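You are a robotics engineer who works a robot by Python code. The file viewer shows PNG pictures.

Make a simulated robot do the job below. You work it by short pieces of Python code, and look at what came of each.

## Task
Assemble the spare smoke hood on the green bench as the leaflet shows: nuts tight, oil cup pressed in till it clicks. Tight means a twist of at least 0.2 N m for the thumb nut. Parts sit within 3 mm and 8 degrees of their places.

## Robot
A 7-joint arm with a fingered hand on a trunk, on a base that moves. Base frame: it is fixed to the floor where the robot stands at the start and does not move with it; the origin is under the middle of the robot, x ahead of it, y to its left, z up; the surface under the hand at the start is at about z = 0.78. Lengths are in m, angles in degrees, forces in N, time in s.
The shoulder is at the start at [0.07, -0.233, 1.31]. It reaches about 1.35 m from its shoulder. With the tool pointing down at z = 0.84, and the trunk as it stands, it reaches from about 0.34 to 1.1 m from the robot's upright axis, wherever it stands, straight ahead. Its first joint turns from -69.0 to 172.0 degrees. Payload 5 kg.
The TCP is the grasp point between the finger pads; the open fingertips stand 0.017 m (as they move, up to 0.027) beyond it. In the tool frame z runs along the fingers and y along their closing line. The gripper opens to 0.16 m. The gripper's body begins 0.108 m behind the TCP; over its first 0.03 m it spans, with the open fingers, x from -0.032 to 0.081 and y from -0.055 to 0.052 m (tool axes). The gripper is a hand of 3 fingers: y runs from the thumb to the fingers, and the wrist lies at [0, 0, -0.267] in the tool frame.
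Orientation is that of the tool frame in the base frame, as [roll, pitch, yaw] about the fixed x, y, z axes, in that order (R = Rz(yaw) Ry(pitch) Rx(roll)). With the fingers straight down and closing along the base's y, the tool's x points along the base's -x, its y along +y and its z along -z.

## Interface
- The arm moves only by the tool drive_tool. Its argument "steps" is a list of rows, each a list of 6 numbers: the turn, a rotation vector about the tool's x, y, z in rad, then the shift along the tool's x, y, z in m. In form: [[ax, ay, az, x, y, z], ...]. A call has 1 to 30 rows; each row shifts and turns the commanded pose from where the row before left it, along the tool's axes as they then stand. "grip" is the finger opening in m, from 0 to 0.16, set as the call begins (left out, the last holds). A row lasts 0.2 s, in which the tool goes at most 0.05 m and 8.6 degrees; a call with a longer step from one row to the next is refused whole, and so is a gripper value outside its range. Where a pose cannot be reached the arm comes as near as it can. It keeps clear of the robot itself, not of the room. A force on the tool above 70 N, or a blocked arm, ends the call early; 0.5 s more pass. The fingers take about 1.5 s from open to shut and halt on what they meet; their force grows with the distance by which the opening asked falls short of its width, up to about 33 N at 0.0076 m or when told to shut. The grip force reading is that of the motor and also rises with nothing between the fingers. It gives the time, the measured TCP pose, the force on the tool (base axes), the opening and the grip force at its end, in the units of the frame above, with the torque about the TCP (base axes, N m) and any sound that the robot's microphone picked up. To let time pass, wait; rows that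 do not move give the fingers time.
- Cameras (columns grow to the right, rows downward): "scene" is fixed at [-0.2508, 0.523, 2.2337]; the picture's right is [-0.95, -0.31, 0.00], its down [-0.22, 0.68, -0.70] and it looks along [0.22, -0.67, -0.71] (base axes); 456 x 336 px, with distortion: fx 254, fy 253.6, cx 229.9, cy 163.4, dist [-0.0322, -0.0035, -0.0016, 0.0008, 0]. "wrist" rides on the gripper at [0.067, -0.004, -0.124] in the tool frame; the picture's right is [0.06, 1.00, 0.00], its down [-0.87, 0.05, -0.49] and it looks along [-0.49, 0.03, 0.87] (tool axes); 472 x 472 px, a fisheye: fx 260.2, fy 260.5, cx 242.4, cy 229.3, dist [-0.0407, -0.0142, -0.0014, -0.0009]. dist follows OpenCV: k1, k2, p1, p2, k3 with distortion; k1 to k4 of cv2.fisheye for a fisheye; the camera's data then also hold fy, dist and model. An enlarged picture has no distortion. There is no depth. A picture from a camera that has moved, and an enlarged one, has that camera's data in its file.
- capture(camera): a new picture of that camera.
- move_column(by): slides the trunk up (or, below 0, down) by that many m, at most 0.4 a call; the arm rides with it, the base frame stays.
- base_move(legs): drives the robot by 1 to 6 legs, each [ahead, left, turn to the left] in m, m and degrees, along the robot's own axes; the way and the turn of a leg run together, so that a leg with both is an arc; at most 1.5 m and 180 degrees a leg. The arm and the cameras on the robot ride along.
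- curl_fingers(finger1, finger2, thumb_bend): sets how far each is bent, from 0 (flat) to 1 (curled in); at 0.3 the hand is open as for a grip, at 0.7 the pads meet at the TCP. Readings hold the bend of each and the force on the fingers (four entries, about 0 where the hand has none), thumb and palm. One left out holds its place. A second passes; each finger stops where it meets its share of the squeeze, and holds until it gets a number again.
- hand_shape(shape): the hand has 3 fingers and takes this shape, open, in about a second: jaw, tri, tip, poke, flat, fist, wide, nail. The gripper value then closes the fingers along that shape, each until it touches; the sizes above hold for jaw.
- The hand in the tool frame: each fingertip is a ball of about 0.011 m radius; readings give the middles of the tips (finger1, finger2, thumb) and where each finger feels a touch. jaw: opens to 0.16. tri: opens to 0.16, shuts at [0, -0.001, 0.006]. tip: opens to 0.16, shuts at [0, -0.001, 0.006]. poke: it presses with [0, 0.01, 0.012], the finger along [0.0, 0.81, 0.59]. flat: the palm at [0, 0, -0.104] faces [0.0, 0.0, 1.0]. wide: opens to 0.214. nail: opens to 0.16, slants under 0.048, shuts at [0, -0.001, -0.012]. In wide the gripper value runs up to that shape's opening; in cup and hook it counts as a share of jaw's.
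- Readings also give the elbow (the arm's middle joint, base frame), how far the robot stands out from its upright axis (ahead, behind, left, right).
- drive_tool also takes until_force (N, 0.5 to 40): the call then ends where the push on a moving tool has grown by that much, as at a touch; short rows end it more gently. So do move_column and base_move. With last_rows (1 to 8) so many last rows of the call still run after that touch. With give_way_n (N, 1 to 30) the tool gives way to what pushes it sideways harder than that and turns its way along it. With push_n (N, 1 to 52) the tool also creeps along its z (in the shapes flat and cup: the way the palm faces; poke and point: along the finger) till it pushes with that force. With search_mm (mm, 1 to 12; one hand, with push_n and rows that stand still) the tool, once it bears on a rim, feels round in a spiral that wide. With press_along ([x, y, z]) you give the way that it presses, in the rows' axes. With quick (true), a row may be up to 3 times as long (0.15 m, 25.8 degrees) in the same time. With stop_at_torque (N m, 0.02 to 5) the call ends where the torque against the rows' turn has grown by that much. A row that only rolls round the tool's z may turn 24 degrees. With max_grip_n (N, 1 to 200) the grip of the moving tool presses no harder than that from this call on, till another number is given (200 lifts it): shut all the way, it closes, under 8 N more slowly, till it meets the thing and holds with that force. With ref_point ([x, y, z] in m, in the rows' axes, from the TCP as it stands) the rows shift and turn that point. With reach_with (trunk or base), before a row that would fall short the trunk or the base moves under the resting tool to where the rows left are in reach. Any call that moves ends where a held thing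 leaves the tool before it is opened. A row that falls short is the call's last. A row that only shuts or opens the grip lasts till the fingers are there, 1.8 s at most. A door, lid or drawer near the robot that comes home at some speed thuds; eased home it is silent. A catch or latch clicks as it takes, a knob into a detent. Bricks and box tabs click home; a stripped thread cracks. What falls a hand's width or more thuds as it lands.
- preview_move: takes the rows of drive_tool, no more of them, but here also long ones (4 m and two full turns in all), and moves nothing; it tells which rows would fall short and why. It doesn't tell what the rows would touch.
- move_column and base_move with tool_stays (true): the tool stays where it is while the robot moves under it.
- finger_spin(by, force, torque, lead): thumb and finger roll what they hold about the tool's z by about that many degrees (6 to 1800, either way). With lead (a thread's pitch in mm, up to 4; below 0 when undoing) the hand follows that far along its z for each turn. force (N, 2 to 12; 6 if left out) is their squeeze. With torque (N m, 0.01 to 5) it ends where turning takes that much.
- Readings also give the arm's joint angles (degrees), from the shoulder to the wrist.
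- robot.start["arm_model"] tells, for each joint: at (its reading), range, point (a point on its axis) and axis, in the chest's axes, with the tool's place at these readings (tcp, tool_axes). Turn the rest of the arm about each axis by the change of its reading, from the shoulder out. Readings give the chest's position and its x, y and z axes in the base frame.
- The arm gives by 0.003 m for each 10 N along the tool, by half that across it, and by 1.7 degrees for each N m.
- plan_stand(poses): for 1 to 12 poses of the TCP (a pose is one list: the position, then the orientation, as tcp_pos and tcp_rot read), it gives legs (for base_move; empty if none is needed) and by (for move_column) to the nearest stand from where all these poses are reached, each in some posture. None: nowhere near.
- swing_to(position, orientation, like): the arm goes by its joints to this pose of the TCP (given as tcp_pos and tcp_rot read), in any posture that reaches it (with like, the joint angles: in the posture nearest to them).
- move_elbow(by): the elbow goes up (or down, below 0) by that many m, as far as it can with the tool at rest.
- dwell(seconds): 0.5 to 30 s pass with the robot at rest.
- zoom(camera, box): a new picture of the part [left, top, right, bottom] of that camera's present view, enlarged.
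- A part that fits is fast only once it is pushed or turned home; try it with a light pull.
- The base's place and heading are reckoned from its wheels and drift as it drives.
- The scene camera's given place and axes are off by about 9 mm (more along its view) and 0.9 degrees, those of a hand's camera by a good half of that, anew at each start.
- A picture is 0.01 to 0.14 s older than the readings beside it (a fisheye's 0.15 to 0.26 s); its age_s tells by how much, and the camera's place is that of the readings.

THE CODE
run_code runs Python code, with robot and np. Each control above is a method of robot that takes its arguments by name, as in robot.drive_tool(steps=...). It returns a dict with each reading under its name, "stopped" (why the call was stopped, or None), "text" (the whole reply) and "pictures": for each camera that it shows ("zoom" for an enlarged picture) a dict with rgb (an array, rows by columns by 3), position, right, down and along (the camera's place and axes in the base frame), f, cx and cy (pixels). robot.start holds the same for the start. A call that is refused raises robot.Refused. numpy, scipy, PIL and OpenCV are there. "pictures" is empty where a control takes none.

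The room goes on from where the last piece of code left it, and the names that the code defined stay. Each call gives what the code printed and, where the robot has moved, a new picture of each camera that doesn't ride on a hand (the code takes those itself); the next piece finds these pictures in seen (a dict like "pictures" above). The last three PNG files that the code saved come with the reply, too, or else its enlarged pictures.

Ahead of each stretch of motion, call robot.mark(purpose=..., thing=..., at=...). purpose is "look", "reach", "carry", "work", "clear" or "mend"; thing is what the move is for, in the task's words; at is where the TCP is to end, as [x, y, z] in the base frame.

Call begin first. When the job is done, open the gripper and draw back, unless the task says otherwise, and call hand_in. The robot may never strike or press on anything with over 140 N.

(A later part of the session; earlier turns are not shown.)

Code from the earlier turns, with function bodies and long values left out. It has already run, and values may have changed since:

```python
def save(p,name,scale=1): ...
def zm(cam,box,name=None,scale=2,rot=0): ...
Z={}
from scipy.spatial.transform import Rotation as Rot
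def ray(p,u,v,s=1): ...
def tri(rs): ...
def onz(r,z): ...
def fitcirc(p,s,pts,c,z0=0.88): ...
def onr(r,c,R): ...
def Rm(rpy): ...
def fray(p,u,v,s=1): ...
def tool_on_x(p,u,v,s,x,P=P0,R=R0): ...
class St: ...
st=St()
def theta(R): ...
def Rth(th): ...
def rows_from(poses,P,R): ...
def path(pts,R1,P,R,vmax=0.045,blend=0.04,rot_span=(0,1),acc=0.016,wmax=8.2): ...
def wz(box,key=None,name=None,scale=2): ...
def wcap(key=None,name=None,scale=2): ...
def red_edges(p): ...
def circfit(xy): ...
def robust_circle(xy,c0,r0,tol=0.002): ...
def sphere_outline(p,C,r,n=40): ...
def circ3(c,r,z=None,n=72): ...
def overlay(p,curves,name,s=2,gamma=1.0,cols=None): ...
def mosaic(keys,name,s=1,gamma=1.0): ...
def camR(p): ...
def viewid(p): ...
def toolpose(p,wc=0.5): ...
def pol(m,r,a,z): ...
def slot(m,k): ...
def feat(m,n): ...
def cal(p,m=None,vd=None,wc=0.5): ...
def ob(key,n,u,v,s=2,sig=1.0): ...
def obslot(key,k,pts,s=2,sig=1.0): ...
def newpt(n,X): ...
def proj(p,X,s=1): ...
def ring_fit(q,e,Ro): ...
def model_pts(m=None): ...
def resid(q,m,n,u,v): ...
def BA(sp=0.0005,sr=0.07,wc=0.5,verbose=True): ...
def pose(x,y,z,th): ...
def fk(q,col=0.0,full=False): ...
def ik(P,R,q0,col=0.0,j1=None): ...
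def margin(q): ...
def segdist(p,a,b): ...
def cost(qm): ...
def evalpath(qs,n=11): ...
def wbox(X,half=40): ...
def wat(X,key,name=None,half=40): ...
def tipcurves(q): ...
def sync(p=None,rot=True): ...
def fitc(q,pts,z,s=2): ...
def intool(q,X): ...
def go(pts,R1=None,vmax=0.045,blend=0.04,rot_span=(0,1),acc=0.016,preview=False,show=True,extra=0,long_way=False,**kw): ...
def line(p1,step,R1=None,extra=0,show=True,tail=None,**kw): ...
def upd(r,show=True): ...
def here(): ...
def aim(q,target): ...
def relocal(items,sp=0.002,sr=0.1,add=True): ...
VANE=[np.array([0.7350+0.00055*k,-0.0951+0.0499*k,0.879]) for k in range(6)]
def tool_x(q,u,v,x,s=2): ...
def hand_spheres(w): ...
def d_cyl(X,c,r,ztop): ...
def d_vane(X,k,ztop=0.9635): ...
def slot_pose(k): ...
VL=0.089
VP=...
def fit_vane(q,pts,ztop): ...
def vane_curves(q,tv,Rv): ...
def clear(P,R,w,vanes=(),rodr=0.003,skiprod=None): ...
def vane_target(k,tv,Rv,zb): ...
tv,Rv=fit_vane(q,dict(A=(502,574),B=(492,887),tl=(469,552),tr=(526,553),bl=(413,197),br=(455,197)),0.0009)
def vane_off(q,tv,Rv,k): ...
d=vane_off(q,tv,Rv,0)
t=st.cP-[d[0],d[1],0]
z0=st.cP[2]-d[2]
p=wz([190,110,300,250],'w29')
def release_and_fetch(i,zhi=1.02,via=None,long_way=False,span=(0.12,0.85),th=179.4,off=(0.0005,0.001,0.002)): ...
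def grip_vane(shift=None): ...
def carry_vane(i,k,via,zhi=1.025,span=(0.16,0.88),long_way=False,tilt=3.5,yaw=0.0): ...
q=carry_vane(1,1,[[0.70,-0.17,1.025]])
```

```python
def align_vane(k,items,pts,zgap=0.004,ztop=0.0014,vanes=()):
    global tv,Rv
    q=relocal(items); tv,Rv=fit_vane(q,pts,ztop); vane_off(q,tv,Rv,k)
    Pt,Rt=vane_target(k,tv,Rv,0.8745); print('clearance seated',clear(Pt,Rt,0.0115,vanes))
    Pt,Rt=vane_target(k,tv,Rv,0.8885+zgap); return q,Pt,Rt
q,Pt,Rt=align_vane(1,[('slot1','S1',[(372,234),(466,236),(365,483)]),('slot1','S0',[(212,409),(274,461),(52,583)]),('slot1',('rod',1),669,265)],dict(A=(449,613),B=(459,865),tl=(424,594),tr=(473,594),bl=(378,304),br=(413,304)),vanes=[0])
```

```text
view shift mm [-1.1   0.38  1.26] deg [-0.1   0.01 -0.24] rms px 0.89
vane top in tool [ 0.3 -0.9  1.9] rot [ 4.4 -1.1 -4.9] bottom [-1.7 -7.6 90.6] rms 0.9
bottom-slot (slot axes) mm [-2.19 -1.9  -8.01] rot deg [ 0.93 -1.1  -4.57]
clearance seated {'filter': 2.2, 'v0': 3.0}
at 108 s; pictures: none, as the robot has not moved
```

```python
def insert_vane(k,q,Pt,Rt,zgap=0.004,depth=0.0165):
    t=aim(q,Pt); Rc=Rt@q['tR'].T@st.cR; P,R=st.cP,st.cR
    ang=np.degrees(Rot.from_matrix(R.T@Rc).magnitude()); n=max(2,int(np.ceil(ang/2.5)),int(np.ceil(np.linalg.norm(t-P)/0.003)))
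    rv=Rot.from_matrix(R.T@Rc).as_rotvec()
    poses=[(P+(t-P)*(i+1)/n,R@Rot.from_rotvec(rv*(i+1)/n).as_matrix()) for i in range(n)]
    m=int(round((zgap+depth)/0.002)); poses+=[(t-[0,0,(zgap+depth)*(i+1)/m],Rc) for i in range(m)]
    r=upd(robot.drive_tool(steps=rows_from(poses,P,R),until_force=2))
    st.cR=Rc; st.cP=poses[-1][0].copy()
    if r['stopped']: st.cP[2]=max(st.cP[2],st.P[2])
    p=wz([195,130,290,250],f'in{k}'); q2=cal(p); d=vane_off(q2,tv,Rv,k); overlay(q2,model_pts()+vane_curves(q2,tv,Rv),'a.png',gamma=0.7); return d
d=insert_vane(1,q,Pt,Rt)
```

```text
t=110.7 p=[0.6483, -0.2762, 0.964] rot=[175.7, -1.1] th=109.4 F=[0.8, 0.3, -0.3] T=[0.01, -0.01, -0.04] w=0.0004 gf=5.7 j=[101, 49, -120, 116, -65, 1, 45]
   > touch: [[0.0133, 0.001, 0.0062], [-0.0108, 0.0033, 0.0053], [0.0012, -0.0017, 0.0052]]
bottom-slot (slot axes) mm [-0.32  0.15 15.36] rot deg [-0.   -0.18 -0.44]
at 111 s; pictures: scene, a.png
```

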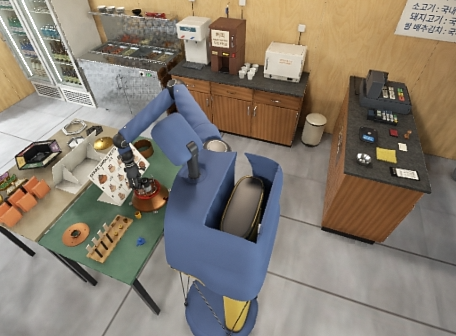

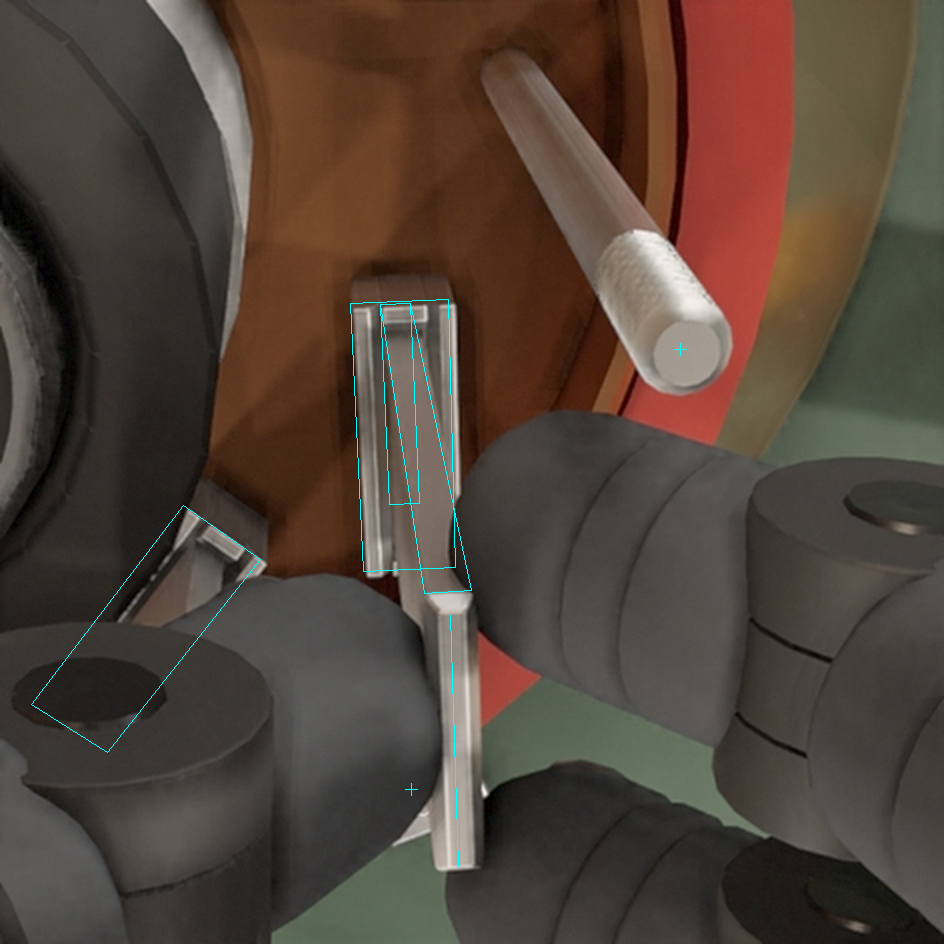

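```python
q=release_and_fetch(2,off=(0,0,0.002))
```

```text
t=111.8 p=[0.6483, -0.2761, 0.9641] rot=[175.7, -1.1] th=109.4 F=[-0.1, 0.1, -0.4] T=[-0.01, 0.03, -0.04] w=0.0078 gf=0.0 j=[102, 49, -120, 116, -65, 1, 45]
   > mean force: [-0.02, 0.07, -0.04]
t=115.3 p=[0.7363, 0.0045, 0.8787] rot=[-180.0, -0.1] th=179.3 F=[0.2, -0.6, -0.1] T=[0.02, 0.0, 0.04] w=0.0169 gf=0.1 j=[95, 14, -123, 96, -58, 2, -9]
   > mean force: [0.5, 0.05, -0.19]
   err mm [ 0.2 -0.2 -3.8] deg [-0.1  0.  -0.1]
tP [0.7351 0.005  0.8784]
at 115 s; pictures: scene, a.png
```

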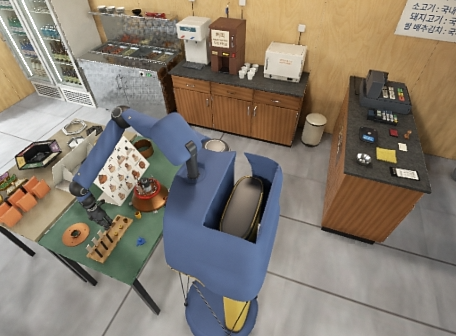

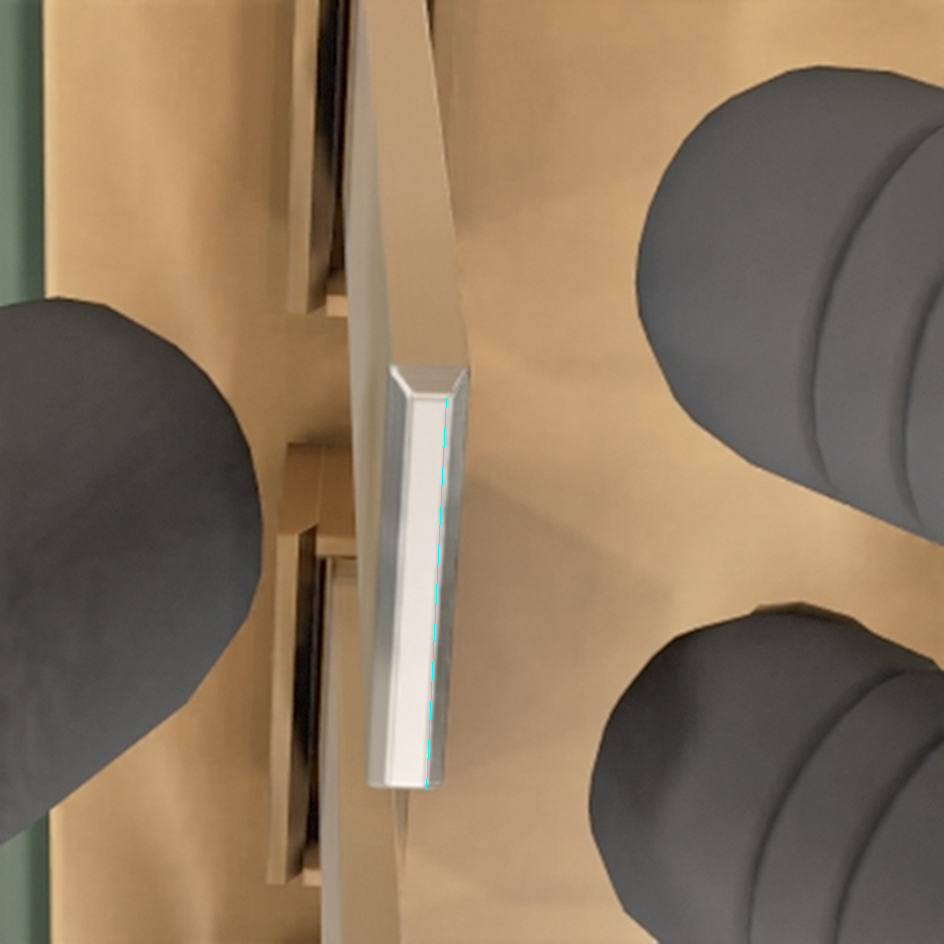

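```python
grip_vane([0.001,0,0.002])
q=carry_vane(2,2,[[0.66,-0.16,1.095]],zhi=1.10,tilt=4,yaw=-2.5)
```

```text
t=117.2 p=[0.7364, 0.0041, 0.882] rot=[-180.0, -0.1] th=179.3 F=[-1.0, -0.4, -0.8] T=[-0.01, 0.04, 0.03] w=0.0004 gf=7.9 j=[95, 14, -123, 96, -58, 2, -9]
   > mean force: [0.19, -0.04, 0.09]
   > touch: [[0.0098, 0.0018, 0.0063], [-0.0129, 0.0016, 0.0061], [0.0002, -0.002, 0.0052]]
t=121.1 p=[0.588, -0.3108, 0.9886] rot=[175.8, -0.3] th=191.4 F=[0.2, -0.4, -0.6] T=[0.01, 0.0, 0.01] w=0.0003 gf=8.0 j=[108, 51, -126, 124, -68, 1, -32]
   > mean force: [0.13, 0.17, -0.55]
   > touch: [[0.0124, 0.0021, 0.0064], [-0.0117, 0.0021, 0.0064], [0.0002, -0.0018, 0.0057]]
   err mm [0.91 0.16 0.23] deg [-0.25  0.16  0.05]
tP [ 0.586  -0.3108  0.9887] aim [ 0.5871 -0.311   0.9869]
at 121 s; pictures: scene, a.png
```

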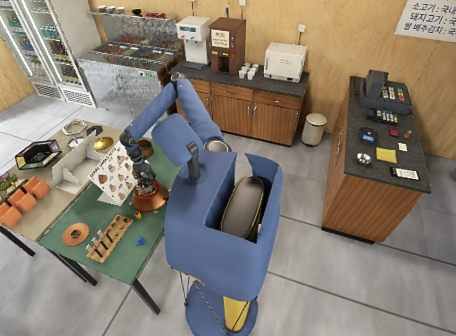

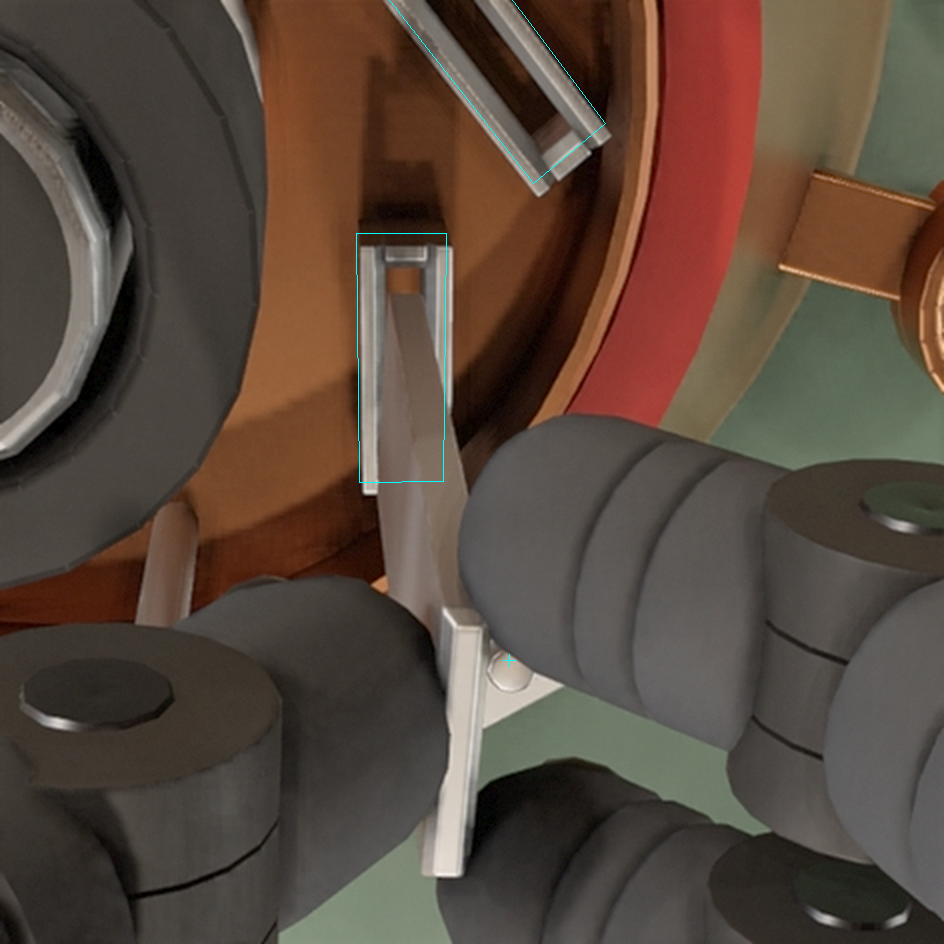

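```python
q,Pt,Rt=align_vane(2,[('slot2','S2',[(361,247),(452,246),(364,494)]),('slot2','S3',[(541,196),(611,136)]),('slot2',('bolt','B'),510,669)],dict(A=(467,629),B=(445,873),tl=(442,608),tr=(486,610),bl=(386,295),br=(421,295)),ztop=0.003)
d=insert_vane(2,q,Pt,Rt)
```

```text
view shift mm [ 0.96 -1.13 -0.53] deg [-0.02  0.02  0.11] rms px 0.39
vane top in tool [-1.6 -0.7  3.4] rot [4.7 0.3 1. ] bottom [-1.  -8.  92.1] rms 0.78
bottom-slot (slot axes) mm [ 0.16 -1.54 -7.19] rot deg [0.54 0.7  3.4 ]
clearance seated {'filter': 2.6}
t=123.8 p=[0.5882, -0.3118, 0.9646] rot=[175.4, 0.4] th=194.9 F=[-0.7, 0.2, -0.5] T=[0.0, 0.03, 0.01] w=0.0003 gf=7.9 j=[106, 50, -126, 122, -67, 0, -37]
   > touch: [[0.0108, 0.0014, 0.0061], [-0.0128, 0.0017, 0.0062], [-0.0004, -0.0028, 0.0046]]
bottom-slot (slot axes) mm [-1.09 -1.26 16.28] rot deg [0.06 0.03 0.03]
at 124 s; pictures: scene, a.png
```

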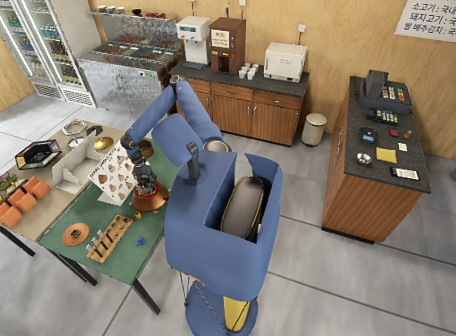

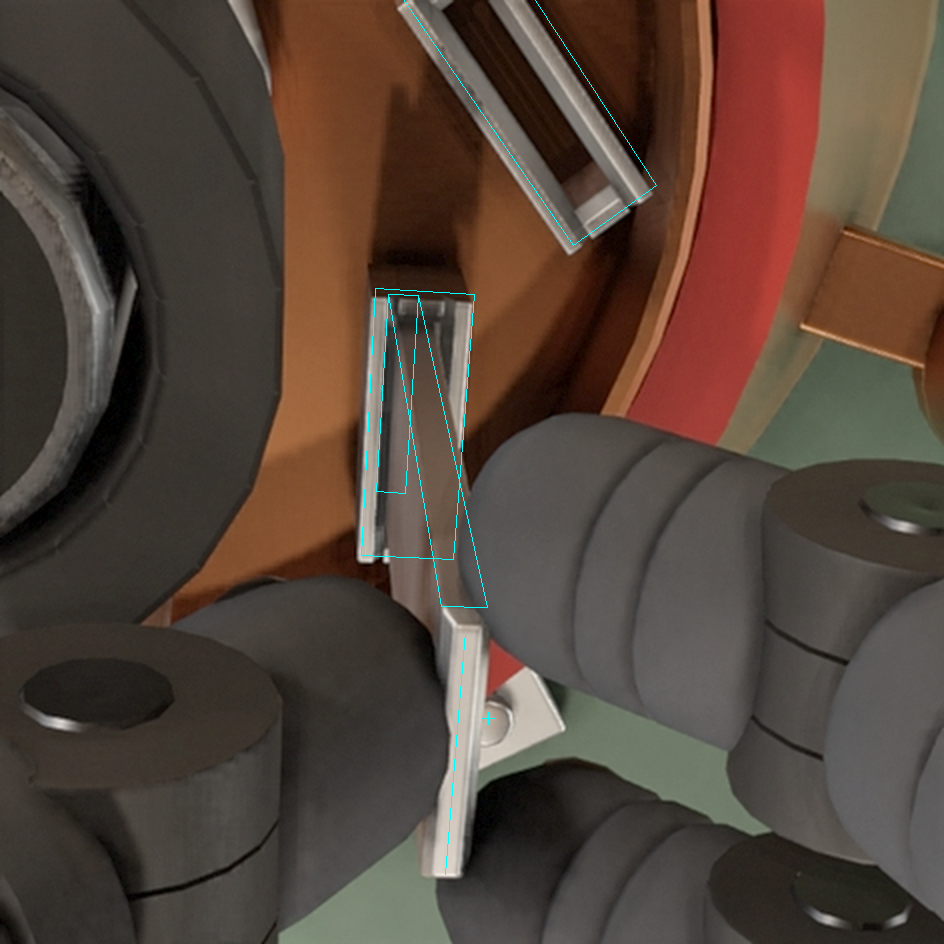

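```python
q=release_and_fetch(3,zhi=1.03,off=(0.0005,0,0.0025))
```

```text
t=125.1 p=[0.5885, -0.3118, 0.9646] rot=[175.5, 0.4] th=195.0 F=[-2.0, 0.2, 1.6] T=[-0.03, 0.02, 0.04] w=0.0091 gf=0.0 j=[106, 50, -126, 122, -67, 0, -37]
   > mean force: [-0.89, 0.3, 0.2]
   > touch: [-, -, [0.0083, -0.027, 0.0007]]
t=128.7 p=[0.7399, 0.0546, 0.881] rot=[179.9, -0.1] th=179.7 F=[0.5, -0.4, 0.4] T=[-0.04, -0.03, 0.01] w=0.0189 gf=0.0 j=[93, 11, -118, 92, -63, 2, -9]
   > mean force: [0.26, 0.5, -0.17]
   err mm [ 2.75  0.   -2.  ] deg [-0.1  0.1  0.3]
tP [0.7389 0.0544 0.881 ]
at 129 s; pictures: scene, a.png
```

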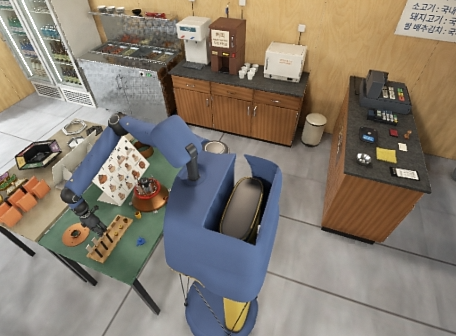

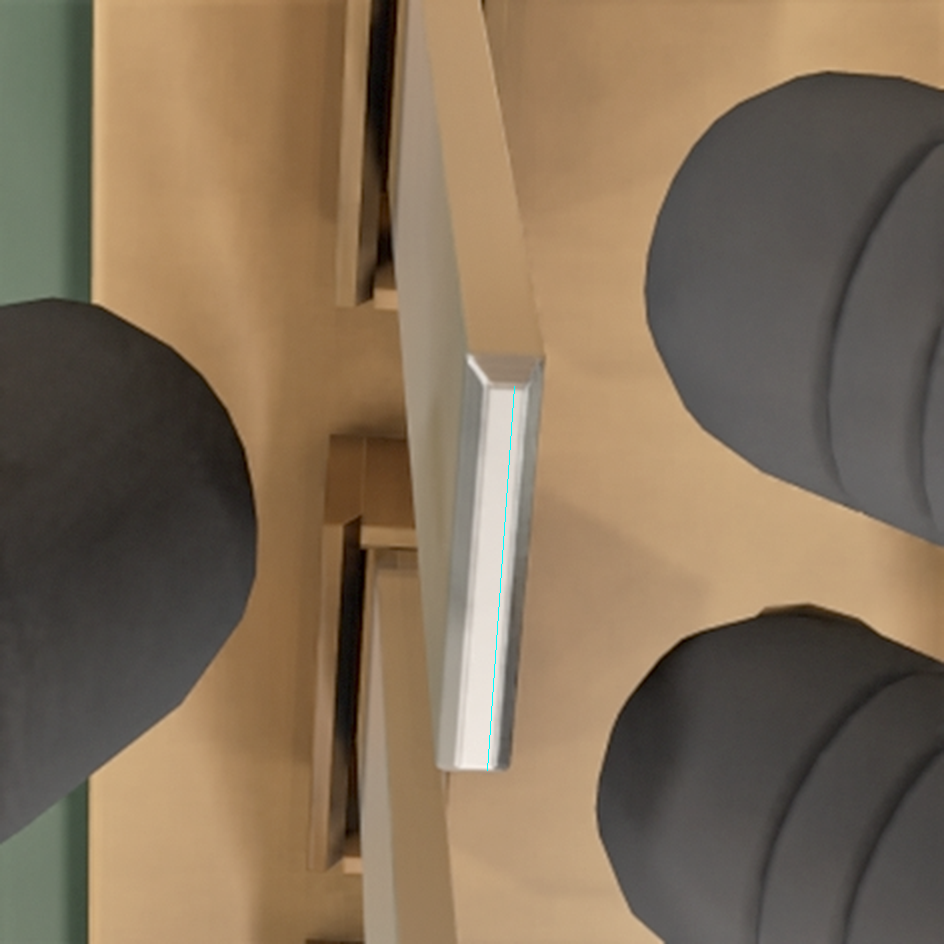

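```python
grip_vane()
q=carry_vane(3,3,[[0.65,-0.16,1.095]],zhi=1.10,tilt=4.3,yaw=-1)
```

```text
t=130.0 p=[0.7396, 0.0549, 0.8806] rot=[179.9, -0.1] th=179.7 F=[0.3, 0.5, 0.0] T=[0.01, 0.0, 0.01] w=0.0017 gf=7.9 j=[93, 11, -118, 92, -63, 2, -9]
   > mean force: [0.08, -0.09, 0.33]
   > touch: [[0.0108, 0.002, 0.0066], [-0.0123, 0.0014, 0.0055], [0.0002, -0.0029, 0.0052]]
t=134.6 p=[0.5876, -0.3468, 0.9907] rot=[175.6, -0.3] th=232.9 F=[0.2, 0.2, -0.3] T=[0.06, 0.04, -0.01] w=0.0018 gf=8.1 j=[110, 52, -129, 124, -69, -1, -76]
   > mean force: [-0.11, -0.07, -0.7]
   > touch: [[0.0112, 0.0011, 0.0054], [-0.013, 0.0007, 0.0047], [0.0002, -0.0011, 0.0045]]
   err mm [1.56 1.49 2.33] deg [-0.24 -0.15  0.06]
tP [ 0.5865 -0.3476  0.991 ] aim [ 0.586  -0.3483  0.9869]
at 135 s; pictures: scene, a.png
```

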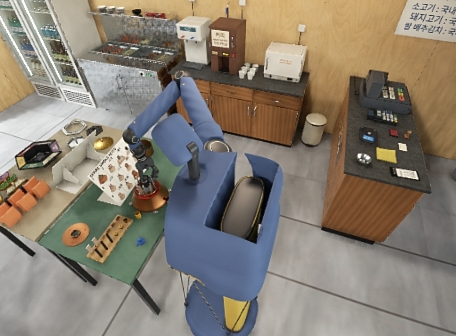

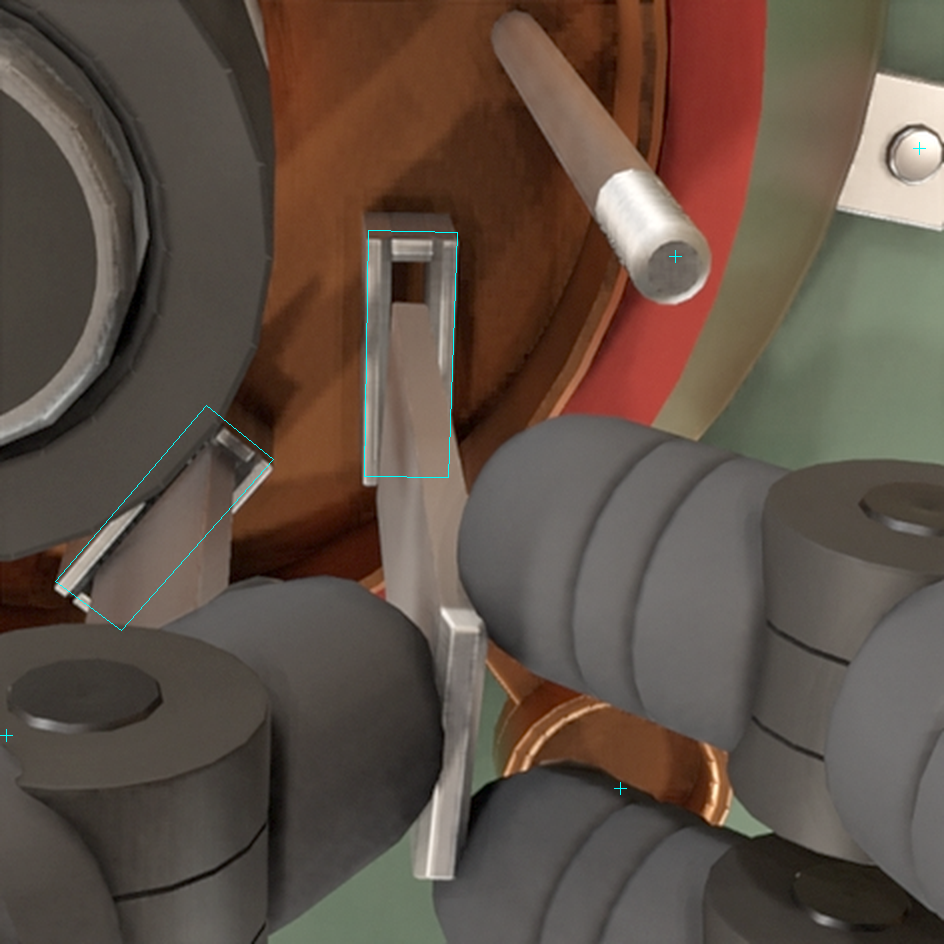

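```python
q,Pt,Rt=align_vane(3,[('slot3','S3',[(368,239),(457,241),(363,484)]),('slot3','S2',[(272,466),(54,587)]),('slot3',('rod',2),672,266),('slot3',('bolt','A'),917,154)],dict(A=(465,631),B=(437,876),tl=(440,609),tr=(485,611),bl=(392,304),br=(426,304)),ztop=0.002,vanes=[2])
d=insert_vane(3,q,Pt,Rt)
```

```text
view shift mm [ 0.56 -0.59  0.06] deg [-0.03 -0.04 -0.  ] rms px 0.36
vane top in tool [-1.4 -1.1  2.6] rot [ 4.1 -0.4  2.3] bottom [-1.8 -7.5 91.3] rms 0.73
bottom-slot (slot axes) mm [ -0.9   -1.6  -10.83] rot deg [-0.37 -0.03  3.28]
clearance seated {'filter': 3.0, 'rod2': 5.4, 'v2': 2.9}
t=137.8 p=[0.5866, -0.3513, 0.9636] rot=[175.9, -0.3] th=236.2 F=[1.0, 0.1, -0.1] T=[-0.01, -0.01, 0.03] w=0.0012 gf=7.6 j=[106, 54, -126, 123, -70, -4, -80]
   > touch: [[0.0107, 0.0022, 0.0042], [-0.0131, 0.0005, 0.0049], [-0.0004, -0.0031, 0.0041]]
   > stopped in row 13: touch
bottom-slot (slot axes) mm [-0.25  1.53 16.6 ] rot deg [-0.04 -0.03  0.01]
at 138 s; pictures: scene, a.png
```

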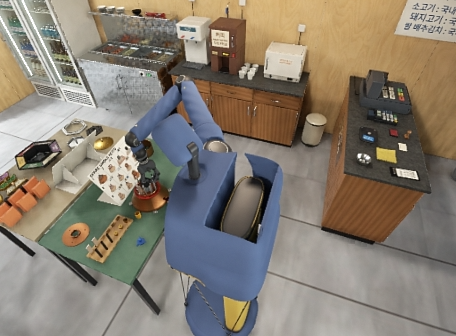

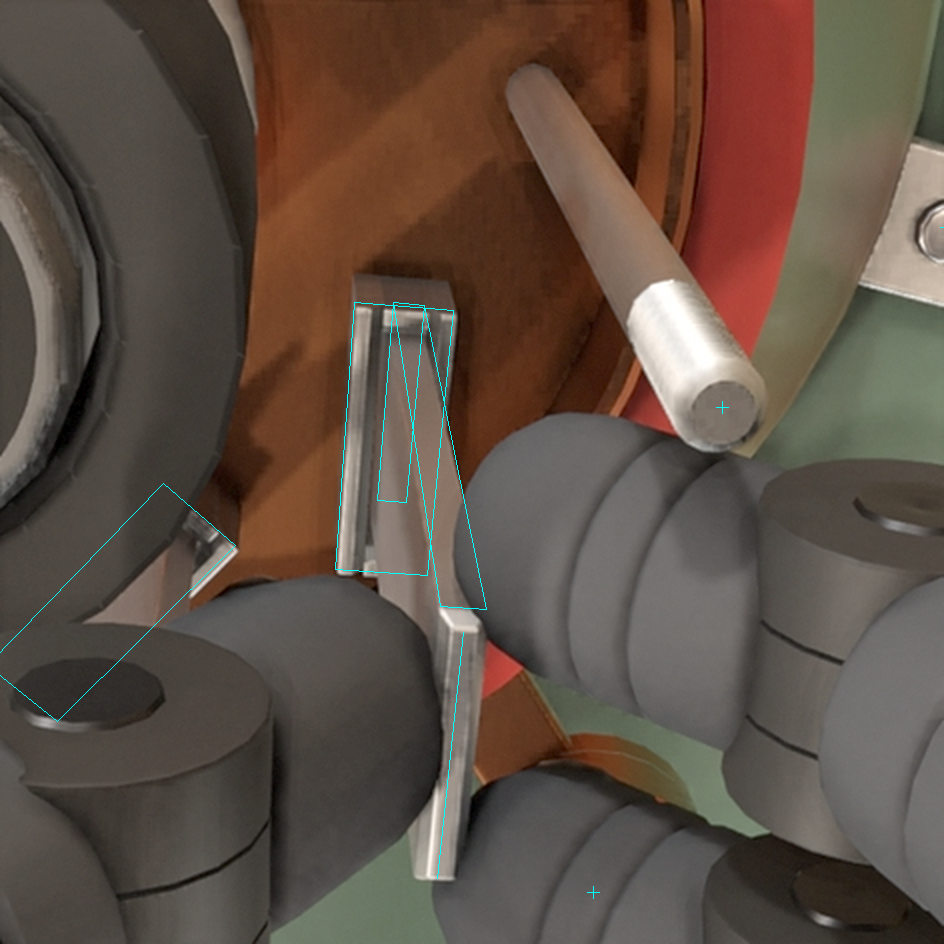

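```python
def release_and_fetch(i,zhi=1.02,via=None,long_way=False,span=(0.12,0.85),th=179.4,off=(0.0005,0.001,0.002)):
    v=VANE[i]; P=st.cP.copy()
    robot.mark(purpose='clear',thing=f'vane {i}',at=[P[0],P[1],zhi])
    upd(robot.drive_tool(steps=[[0]*6],grip=0.0075))
    robot.mark(purpose='reach',thing=f'vane {i+1}',at=[v[0],v[1],0.881])
    t=v*[1,1,0]+off
    go([[P[0],P[1],zhi]]+(via or [])+[t+[0,0,0.96],t+[0,0,0.8805]],th,blend=[0.022]+[0.06]*len(via or [])+[0.045],rot_span=span,grip=0.018,extra=2,long_way=long_way)
    p=wz([203,175,283,255],f'rack{i}'); q=cal(p); print('tP',q['tP'])
    overlay(q,[np.array([v+[0,-0.0109,0],v+[0,0.0109,0]])],'a.png',gamma=0.7,s=1); return q
q=release_and_fetch(4,zhi=1.035,off=(0,0,0.002))
```

```text
t=138.8 p=[0.5866, -0.3505, 0.9632] rot=[175.9, -0.3] th=236.2 F=[0.2, 0.9, -0.3] T=[0.0, -0.02, -0.01] w=0.0075 gf=0.1 j=[106, 53, -126, 123, -70, -4, -80]
   > mean force: [0.15, 0.25, -0.25]
t=142.8 p=[0.7378, 0.1025, 0.8827] rot=[-179.9, -0.4] th=179.5 F=[1.1, -0.5, 0.1] T=[-0.02, 0.0, 0.05] w=0.0195 gf=0.2 j=[91, 7, -114, 89, -67, 1, -8]
   > mean force: [0.24, -0.45, -0.44]
   err mm [ 0.6 -2.   0.2] deg [-0.4 -0.1  0.1]
tP [0.7376 0.1034 0.8823]
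at 143 s; pictures: scene, a.png
```

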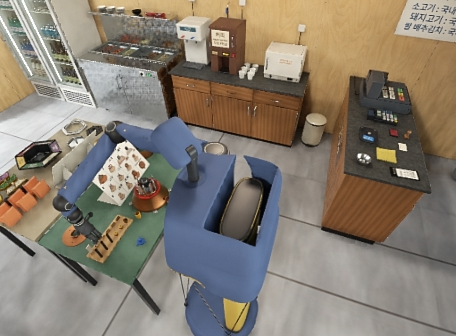

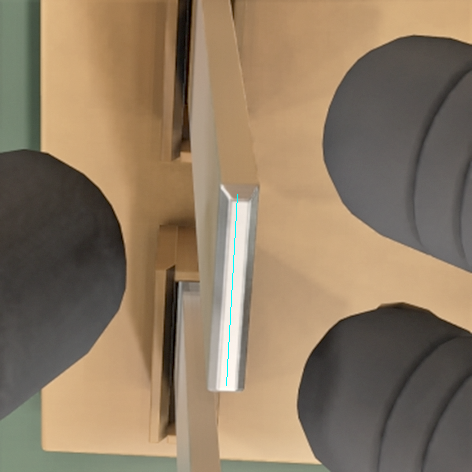

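```python
grip_vane([0,0.0012,-0.002])
q=carry_vane(4,4,[[0.67,-0.14,1.095]],zhi=1.10,tilt=4.2,yaw=0,span=(0.13,0.9))
```

```text
t=144.6 p=[0.7395, 0.1041, 0.8795] rot=[-179.9, -0.3] th=179.5 F=[-0.9, -0.6, -0.3] T=[-0.02, -0.01, -0.01] w=0.0022 gf=8.0 j=[91, 7, -114, 88, -67, 1, -8]
   > mean force: [-0.07, -0.1, 0.04]
   > touch: [[0.012, 0.0016, 0.0062], [-0.0119, 0.0005, 0.0055], [0.0003, -0.0023, 0.0043]]
t=150.4 p=[0.6485, -0.3851, 0.9893] rot=[175.7, 0.4] th=313.8 F=[0.1, 0.6, 0.2] T=[0.01, -0.01, 0.0] w=0.0022 gf=8.4 j=[112, 55, -129, 119, -67, -3, -164]
   > mean force: [-0.06, 0.3, -0.31]
   > touch: [[0.0114, 0.0012, 0.0044], [-0.0115, 0.0022, 0.0049], [-0.0009, -0.0038, 0.0058]]
   err mm [ 2.65 -0.    0.93] deg [-0.35  0.22 -0.05]
tP [ 0.6485 -0.3862  0.9893] aim [ 0.6458 -0.3851  0.9869]
at 150 s; pictures: scene, a.png
```

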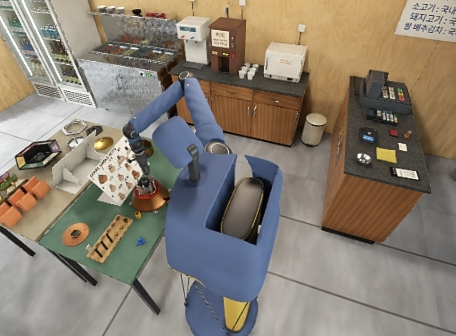

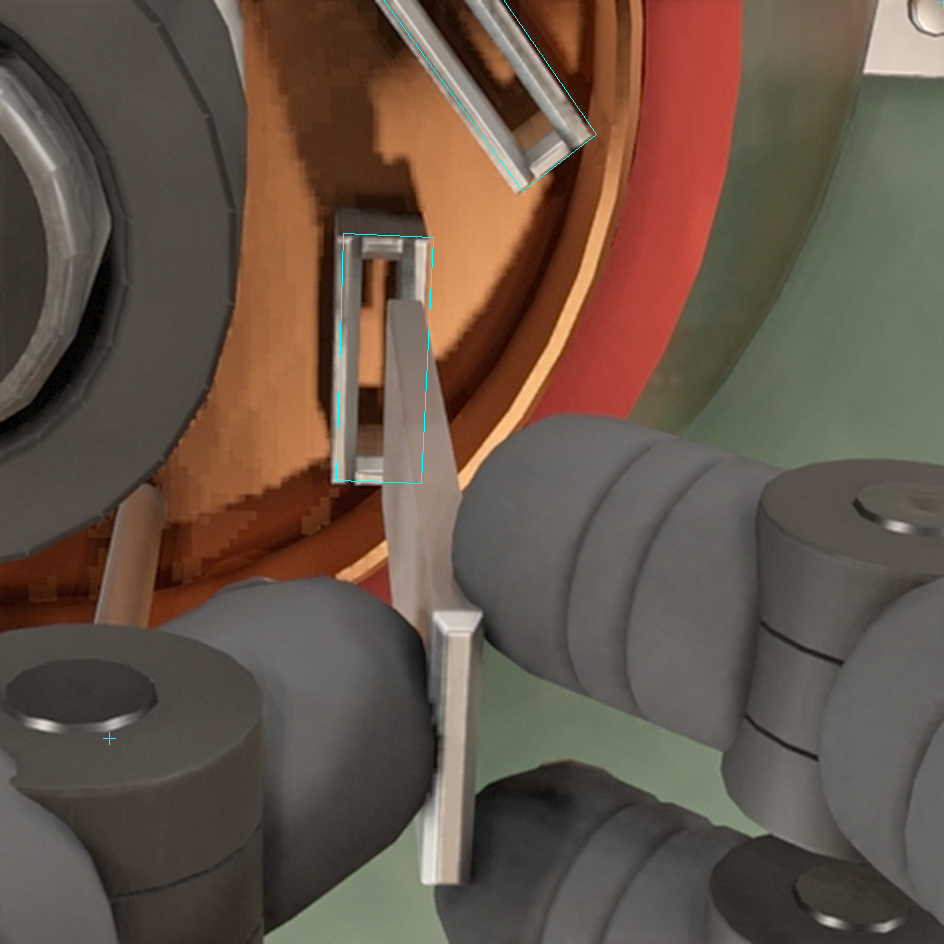

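```python
q,Pt,Rt=align_vane(4,[('slot4','S4',[(338,236),(428,238),(333,483)]),('slot4','S5',[(518,192),(592,138)])],dict(A=(457,633),B=(446,882),tl=(433,612),tr=(482,613),bl=(387,301),br=(422,301)),ztop=0.0007)
d=insert_vane(4,q,Pt,Rt)
```

```text
view shift mm [ 0.54 -0.25 -0.13] deg [-0.   -0.   -0.01] rms px 0.43
vane top in tool [-0.9 -1.   1. ] rot [ 4.1 -0.1 -0.7] bottom [-1.1 -7.4 89.8] rms 0.74
bottom-slot (slot axes) mm [ -0.59   2.14 -10.55] rot deg [-0.21 -0.5  -0.65]
clearance seated {'filter': 2.0}
t=154.0 p=[0.6475, -0.3842, 0.9616] rot=[175.7, -0.1] th=313.3 F=[0.2, -0.6, 1.4] T=[-0.02, 0.01, -0.01] w=0.0022 gf=7.7 j=[108, 55, -128, 118, -66, -6, -164]
   > touch: [[0.0114, 0.0012, 0.0048], [-0.0124, 0.001, 0.0048], [-0.0002, -0.004, 0.0053]]
   > stopped in row 13: touch
bottom-slot (slot axes) mm [-0.4 -0.6 17.4] rot deg [-0.3  -0.04 -0.15]
at 154 s; pictures: scene, a.png
```

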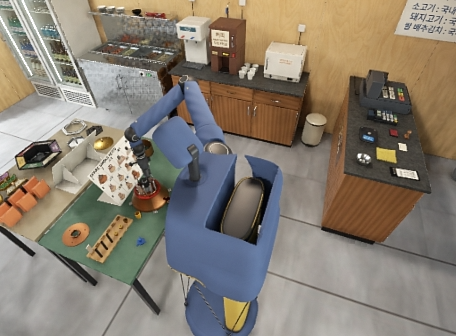

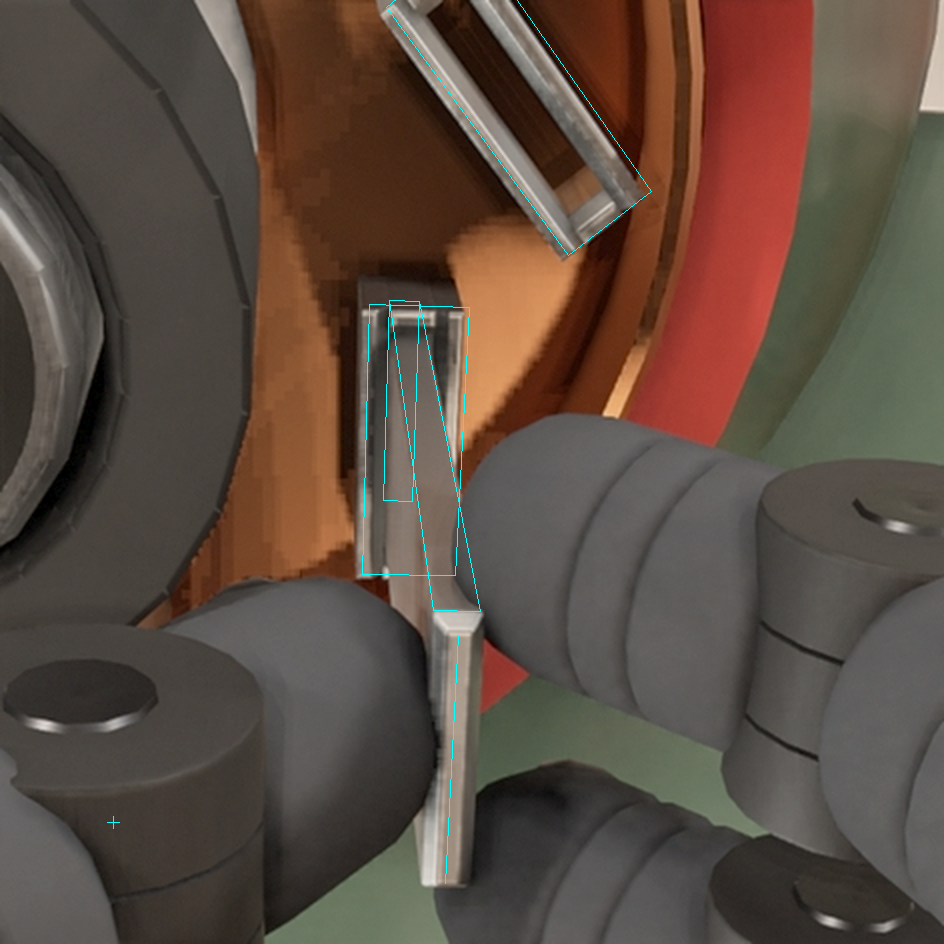

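```python
q=release_and_fetch(5,zhi=1.04,off=(0,0,0.001),span=(0.1,0.9))
```

```text
t=155.1 p=[0.6475, -0.3844, 0.9613] rot=[175.7, -0.1] th=313.3 F=[-0.5, -1.1, -0.4] T=[0.02, -0.03, -0.01] w=0.0063 gf=0.0 j=[108, 55, -128, 118, -66, -6, -164]
   > mean force: [-0.36, -0.81, 1.02]
   > touch: [-, -, [0.0078, -0.0277, -0.0016]]
t=160.6 p=[0.7382, 0.1539, 0.8801] rot=[-180.0, -0.6] th=179.9 F=[-1.0, 0.6, -0.1] T=[0.0, -0.01, 0.02] w=0.018 gf=0.1 j=[89, 2, -113, 83, -67, 1, -8]
   > mean force: [-0.35, 0.12, -0.21]
   err mm [ 0.45 -0.5  -1.4 ] deg [-0.6  0.   0.5]
tP [0.7374 0.1546 0.8803]
at 161 s; pictures: scene, a.png
```

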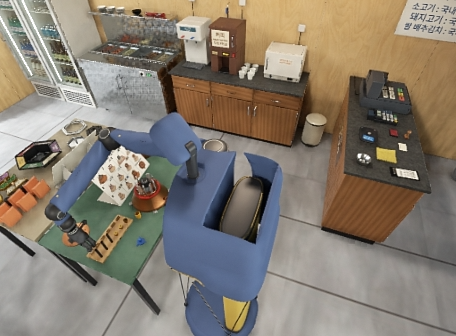

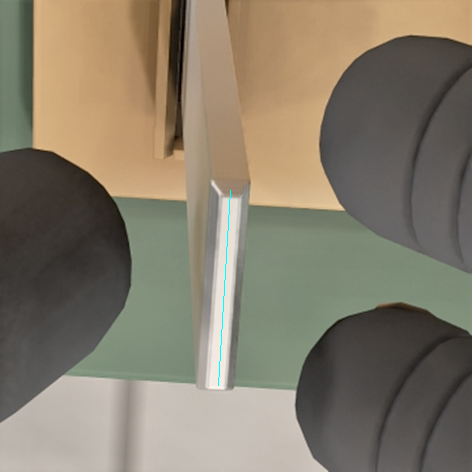

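```python
grip_vane()
c,th=slot_pose(5); Rv0=Rot.from_rotvec(np.radians([4.2,0,0])).as_matrix()
def path2(pts,th1,tilt_R=None,**kw): pass
q=carry_vane(5,5,[[0.69,-0.14,1.095]],zhi=1.10,tilt=4.2,yaw=0,span=(0.05,0.95),long_way=True) if False else None
Pt,Rt=vane_target(5,np.array([0.0003,0.0004,0.0014]),Rv0,0.8965); P=st.cP.copy()
poses=go([[P[0],P[1],0.975],[0.69,-0.14,1.095],Pt*[1,1,0]+[0,0,1.10],Pt],Rt,blend=[0.045,0.06,0.02],rot_span=(0.05,0.95),extra=2,acc=0.012,long_way=True,preview=True)
print([ (round(theta(r)),round(np.degrees(np.arccos(-r[2,2])),1)) for p,r in poses])
```

```text
t=162.1 p=[0.7378, 0.1536, 0.8796] rot=[-180.0, -0.4] th=179.6 F=[-0.1, 0.0, -0.1] T=[0.01, 0.0, 0.01] w=0.0001 gf=7.8 j=[89, 2, -113, 83, -67, 1, -8]
   > mean force: [-0.09, -0.11, 0.02]
   > touch: [[0.0106, 0.0038, 0.0061], [-0.0135, 0.0019, 0.0062], [-0.0001, -0.0017, 0.0053]]
31 every row is in reach
fingertips at the last pose, as now bent (base frame): [[0.693, -0.353, 0.982], [0.69, -0.383, 0.982], [0.671, -0.366, 0.981]]
[(179, np.float64(0.0)), (179, np.float64(0.0)), (179, np.float64(0.0)), (172, np.float64(0.3)), (164, np.float64(0.6)), (156, np.float64(0.9)), (148, np.float64(1.1)), (140, np.float64(1.4)), (132, np.float64(1.7)), (123, np.float64(2.0)), (115, np.float64(2.2)), (107, np.float64(2.5)), (99, np.float64(2.7)), (91, np.float64(2.9)), (83, np.float64(3.1)), (74, np.float64(3.3)), (66, np.float64(3.5)), (58, np.float64(3.7)), (50, np.float64(3.8)), (42, np.float64(3.9)), (34, np.float64(4.0)), (25, np.float64(4.1)), (17, np.float64(4.2)), (9, np.float64(4.2)), (1, np.float64(4.2)), (-6, np.float64(4.2)), (-6, np.float64(4.2)), (-6, np.float64(4.2)), (-6, np.float64(4.2))]
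at 162 s; pictures: scene
```

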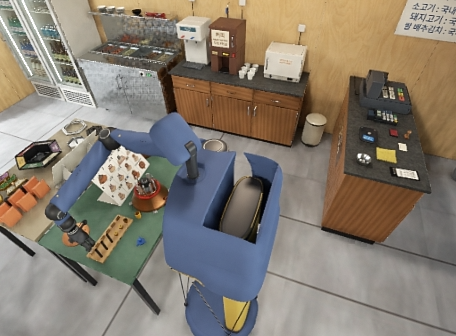

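```python
robot.mark(purpose='carry',thing='vane 6',at=[Pt[0],Pt[1],0.965])
go([[P[0],P[1],0.975],[0.69,-0.14,1.095],Pt*[1,1,0]+[0,0,1.10],Pt],Rt,blend=[0.045,0.06,0.02],rot_span=(0.045,0.955),extra=2,acc=0.0135,long_way=True)
p=wz([195,130,290,250],'slot5'); q=cal(p); print('tP',q['tP'],'aim',Pt); overlay(q,model_pts(),'a.png',gamma=0.7)
```

```text
t=168.3 p=[0.6812, -0.3666, 0.9856] rot=[175.9, 0.3] th=354.1 F=[-0.5, -1.2, 0.0] T=[-0.03, 0.0, 0.02] w=0.0001 gf=8.1 j=[103, 55, -120, 115, -69, -5, 153]
   > touch: [[0.0107, 0.0027, 0.0061], [-0.0128, 0.0015, 0.0064], [-0.0002, -0.0016, 0.0054]]
t=168.6 p=[0.6815, -0.3664, 0.9855] rot=[175.9, 0.3] th=354.1 F=[-0.9, 0.9, -0.1] T=[-0.01, 0.01, 0.01] w=0.0001 gf=7.5 j=[103, 55, -120, 115, -69, -5, 153]
   > mean force: [-0.08, 0.07, -0.01]
   > touch: [[0.011, 0.0027, 0.0059], [-0.0126, 0.0014, 0.0062], [0.0001, -0.0009, 0.005]]
   err mm [ 2.78  0.93 -1.37] deg [-0.29  0.13  0.26]
tP [ 0.6814 -0.3675  0.986 ] aim [ 0.6787 -0.3673  0.9869]
at 169 s; pictures: scene, a.png
```

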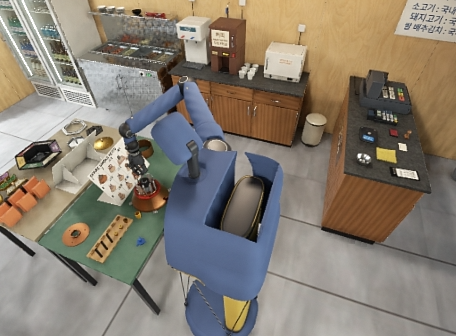

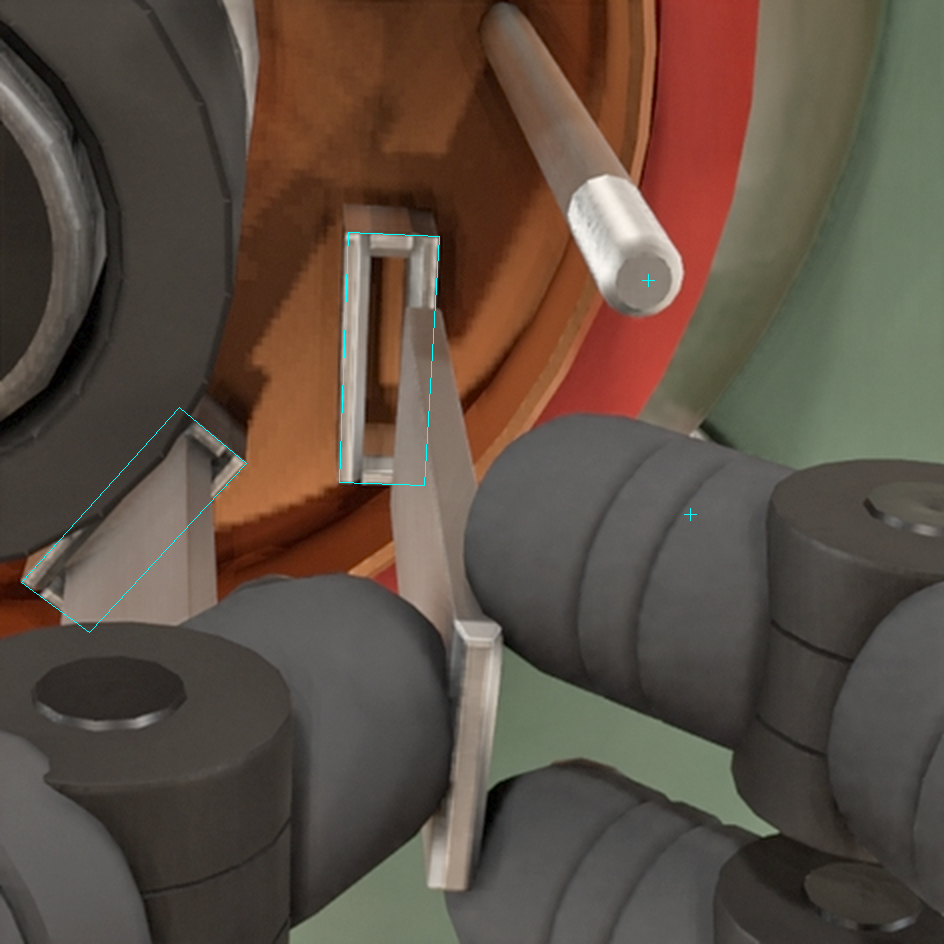

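```python
q,Pt,Rt=align_vane(5,[('slot5','S5',[(345,234),(437,237),(340,482)]),('slot5','S4',[(243,463),(24,581)]),('slot5',('rod',0),644,282)],dict(A=(478,642),B=(451,887),tl=(454,620),tr=(502,623),bl=(406,308),br=(441,309)),ztop=0.0007,vanes=[4])
d=insert_vane(5,q,Pt,Rt)
```

```text
view shift mm [0.19 0.31 0.85] deg [-0.02  0.   -0.05] rms px 0.6
vane top in tool [-1.7 -0.   1.4] rot [ 3.7 -0.2  2.2] bottom [-1.9 -5.8 90.2] rms 0.84
bottom-slot (slot axes) mm [-2.29  3.05 -7.91] rot deg [-0.39 -0.52  2.03]
clearance seated {'filter': 1.6, 'rod0': 5.0, 'v4': 2.3}
t=171.4 p=[0.6782, -0.3657, 0.9623] rot=[176.1, -0.1] th=356.1 F=[-0.3, 0.6, 0.3] T=[0.03, 0.01, 0.01] w=0.0001 gf=7.9 j=[101, 55, -120, 114, -67, -6, 150]
   > touch: [[0.0105, 0.0032, 0.0064], [-0.013, 0.0023, 0.0066], [0.0002, -0.0009, 0.0047]]
bottom-slot (slot axes) mm [-0.85 -0.95 16.53] rot deg [-0.09 -0.04  0.06]
at 171 s; pictures: scene, a.png
```

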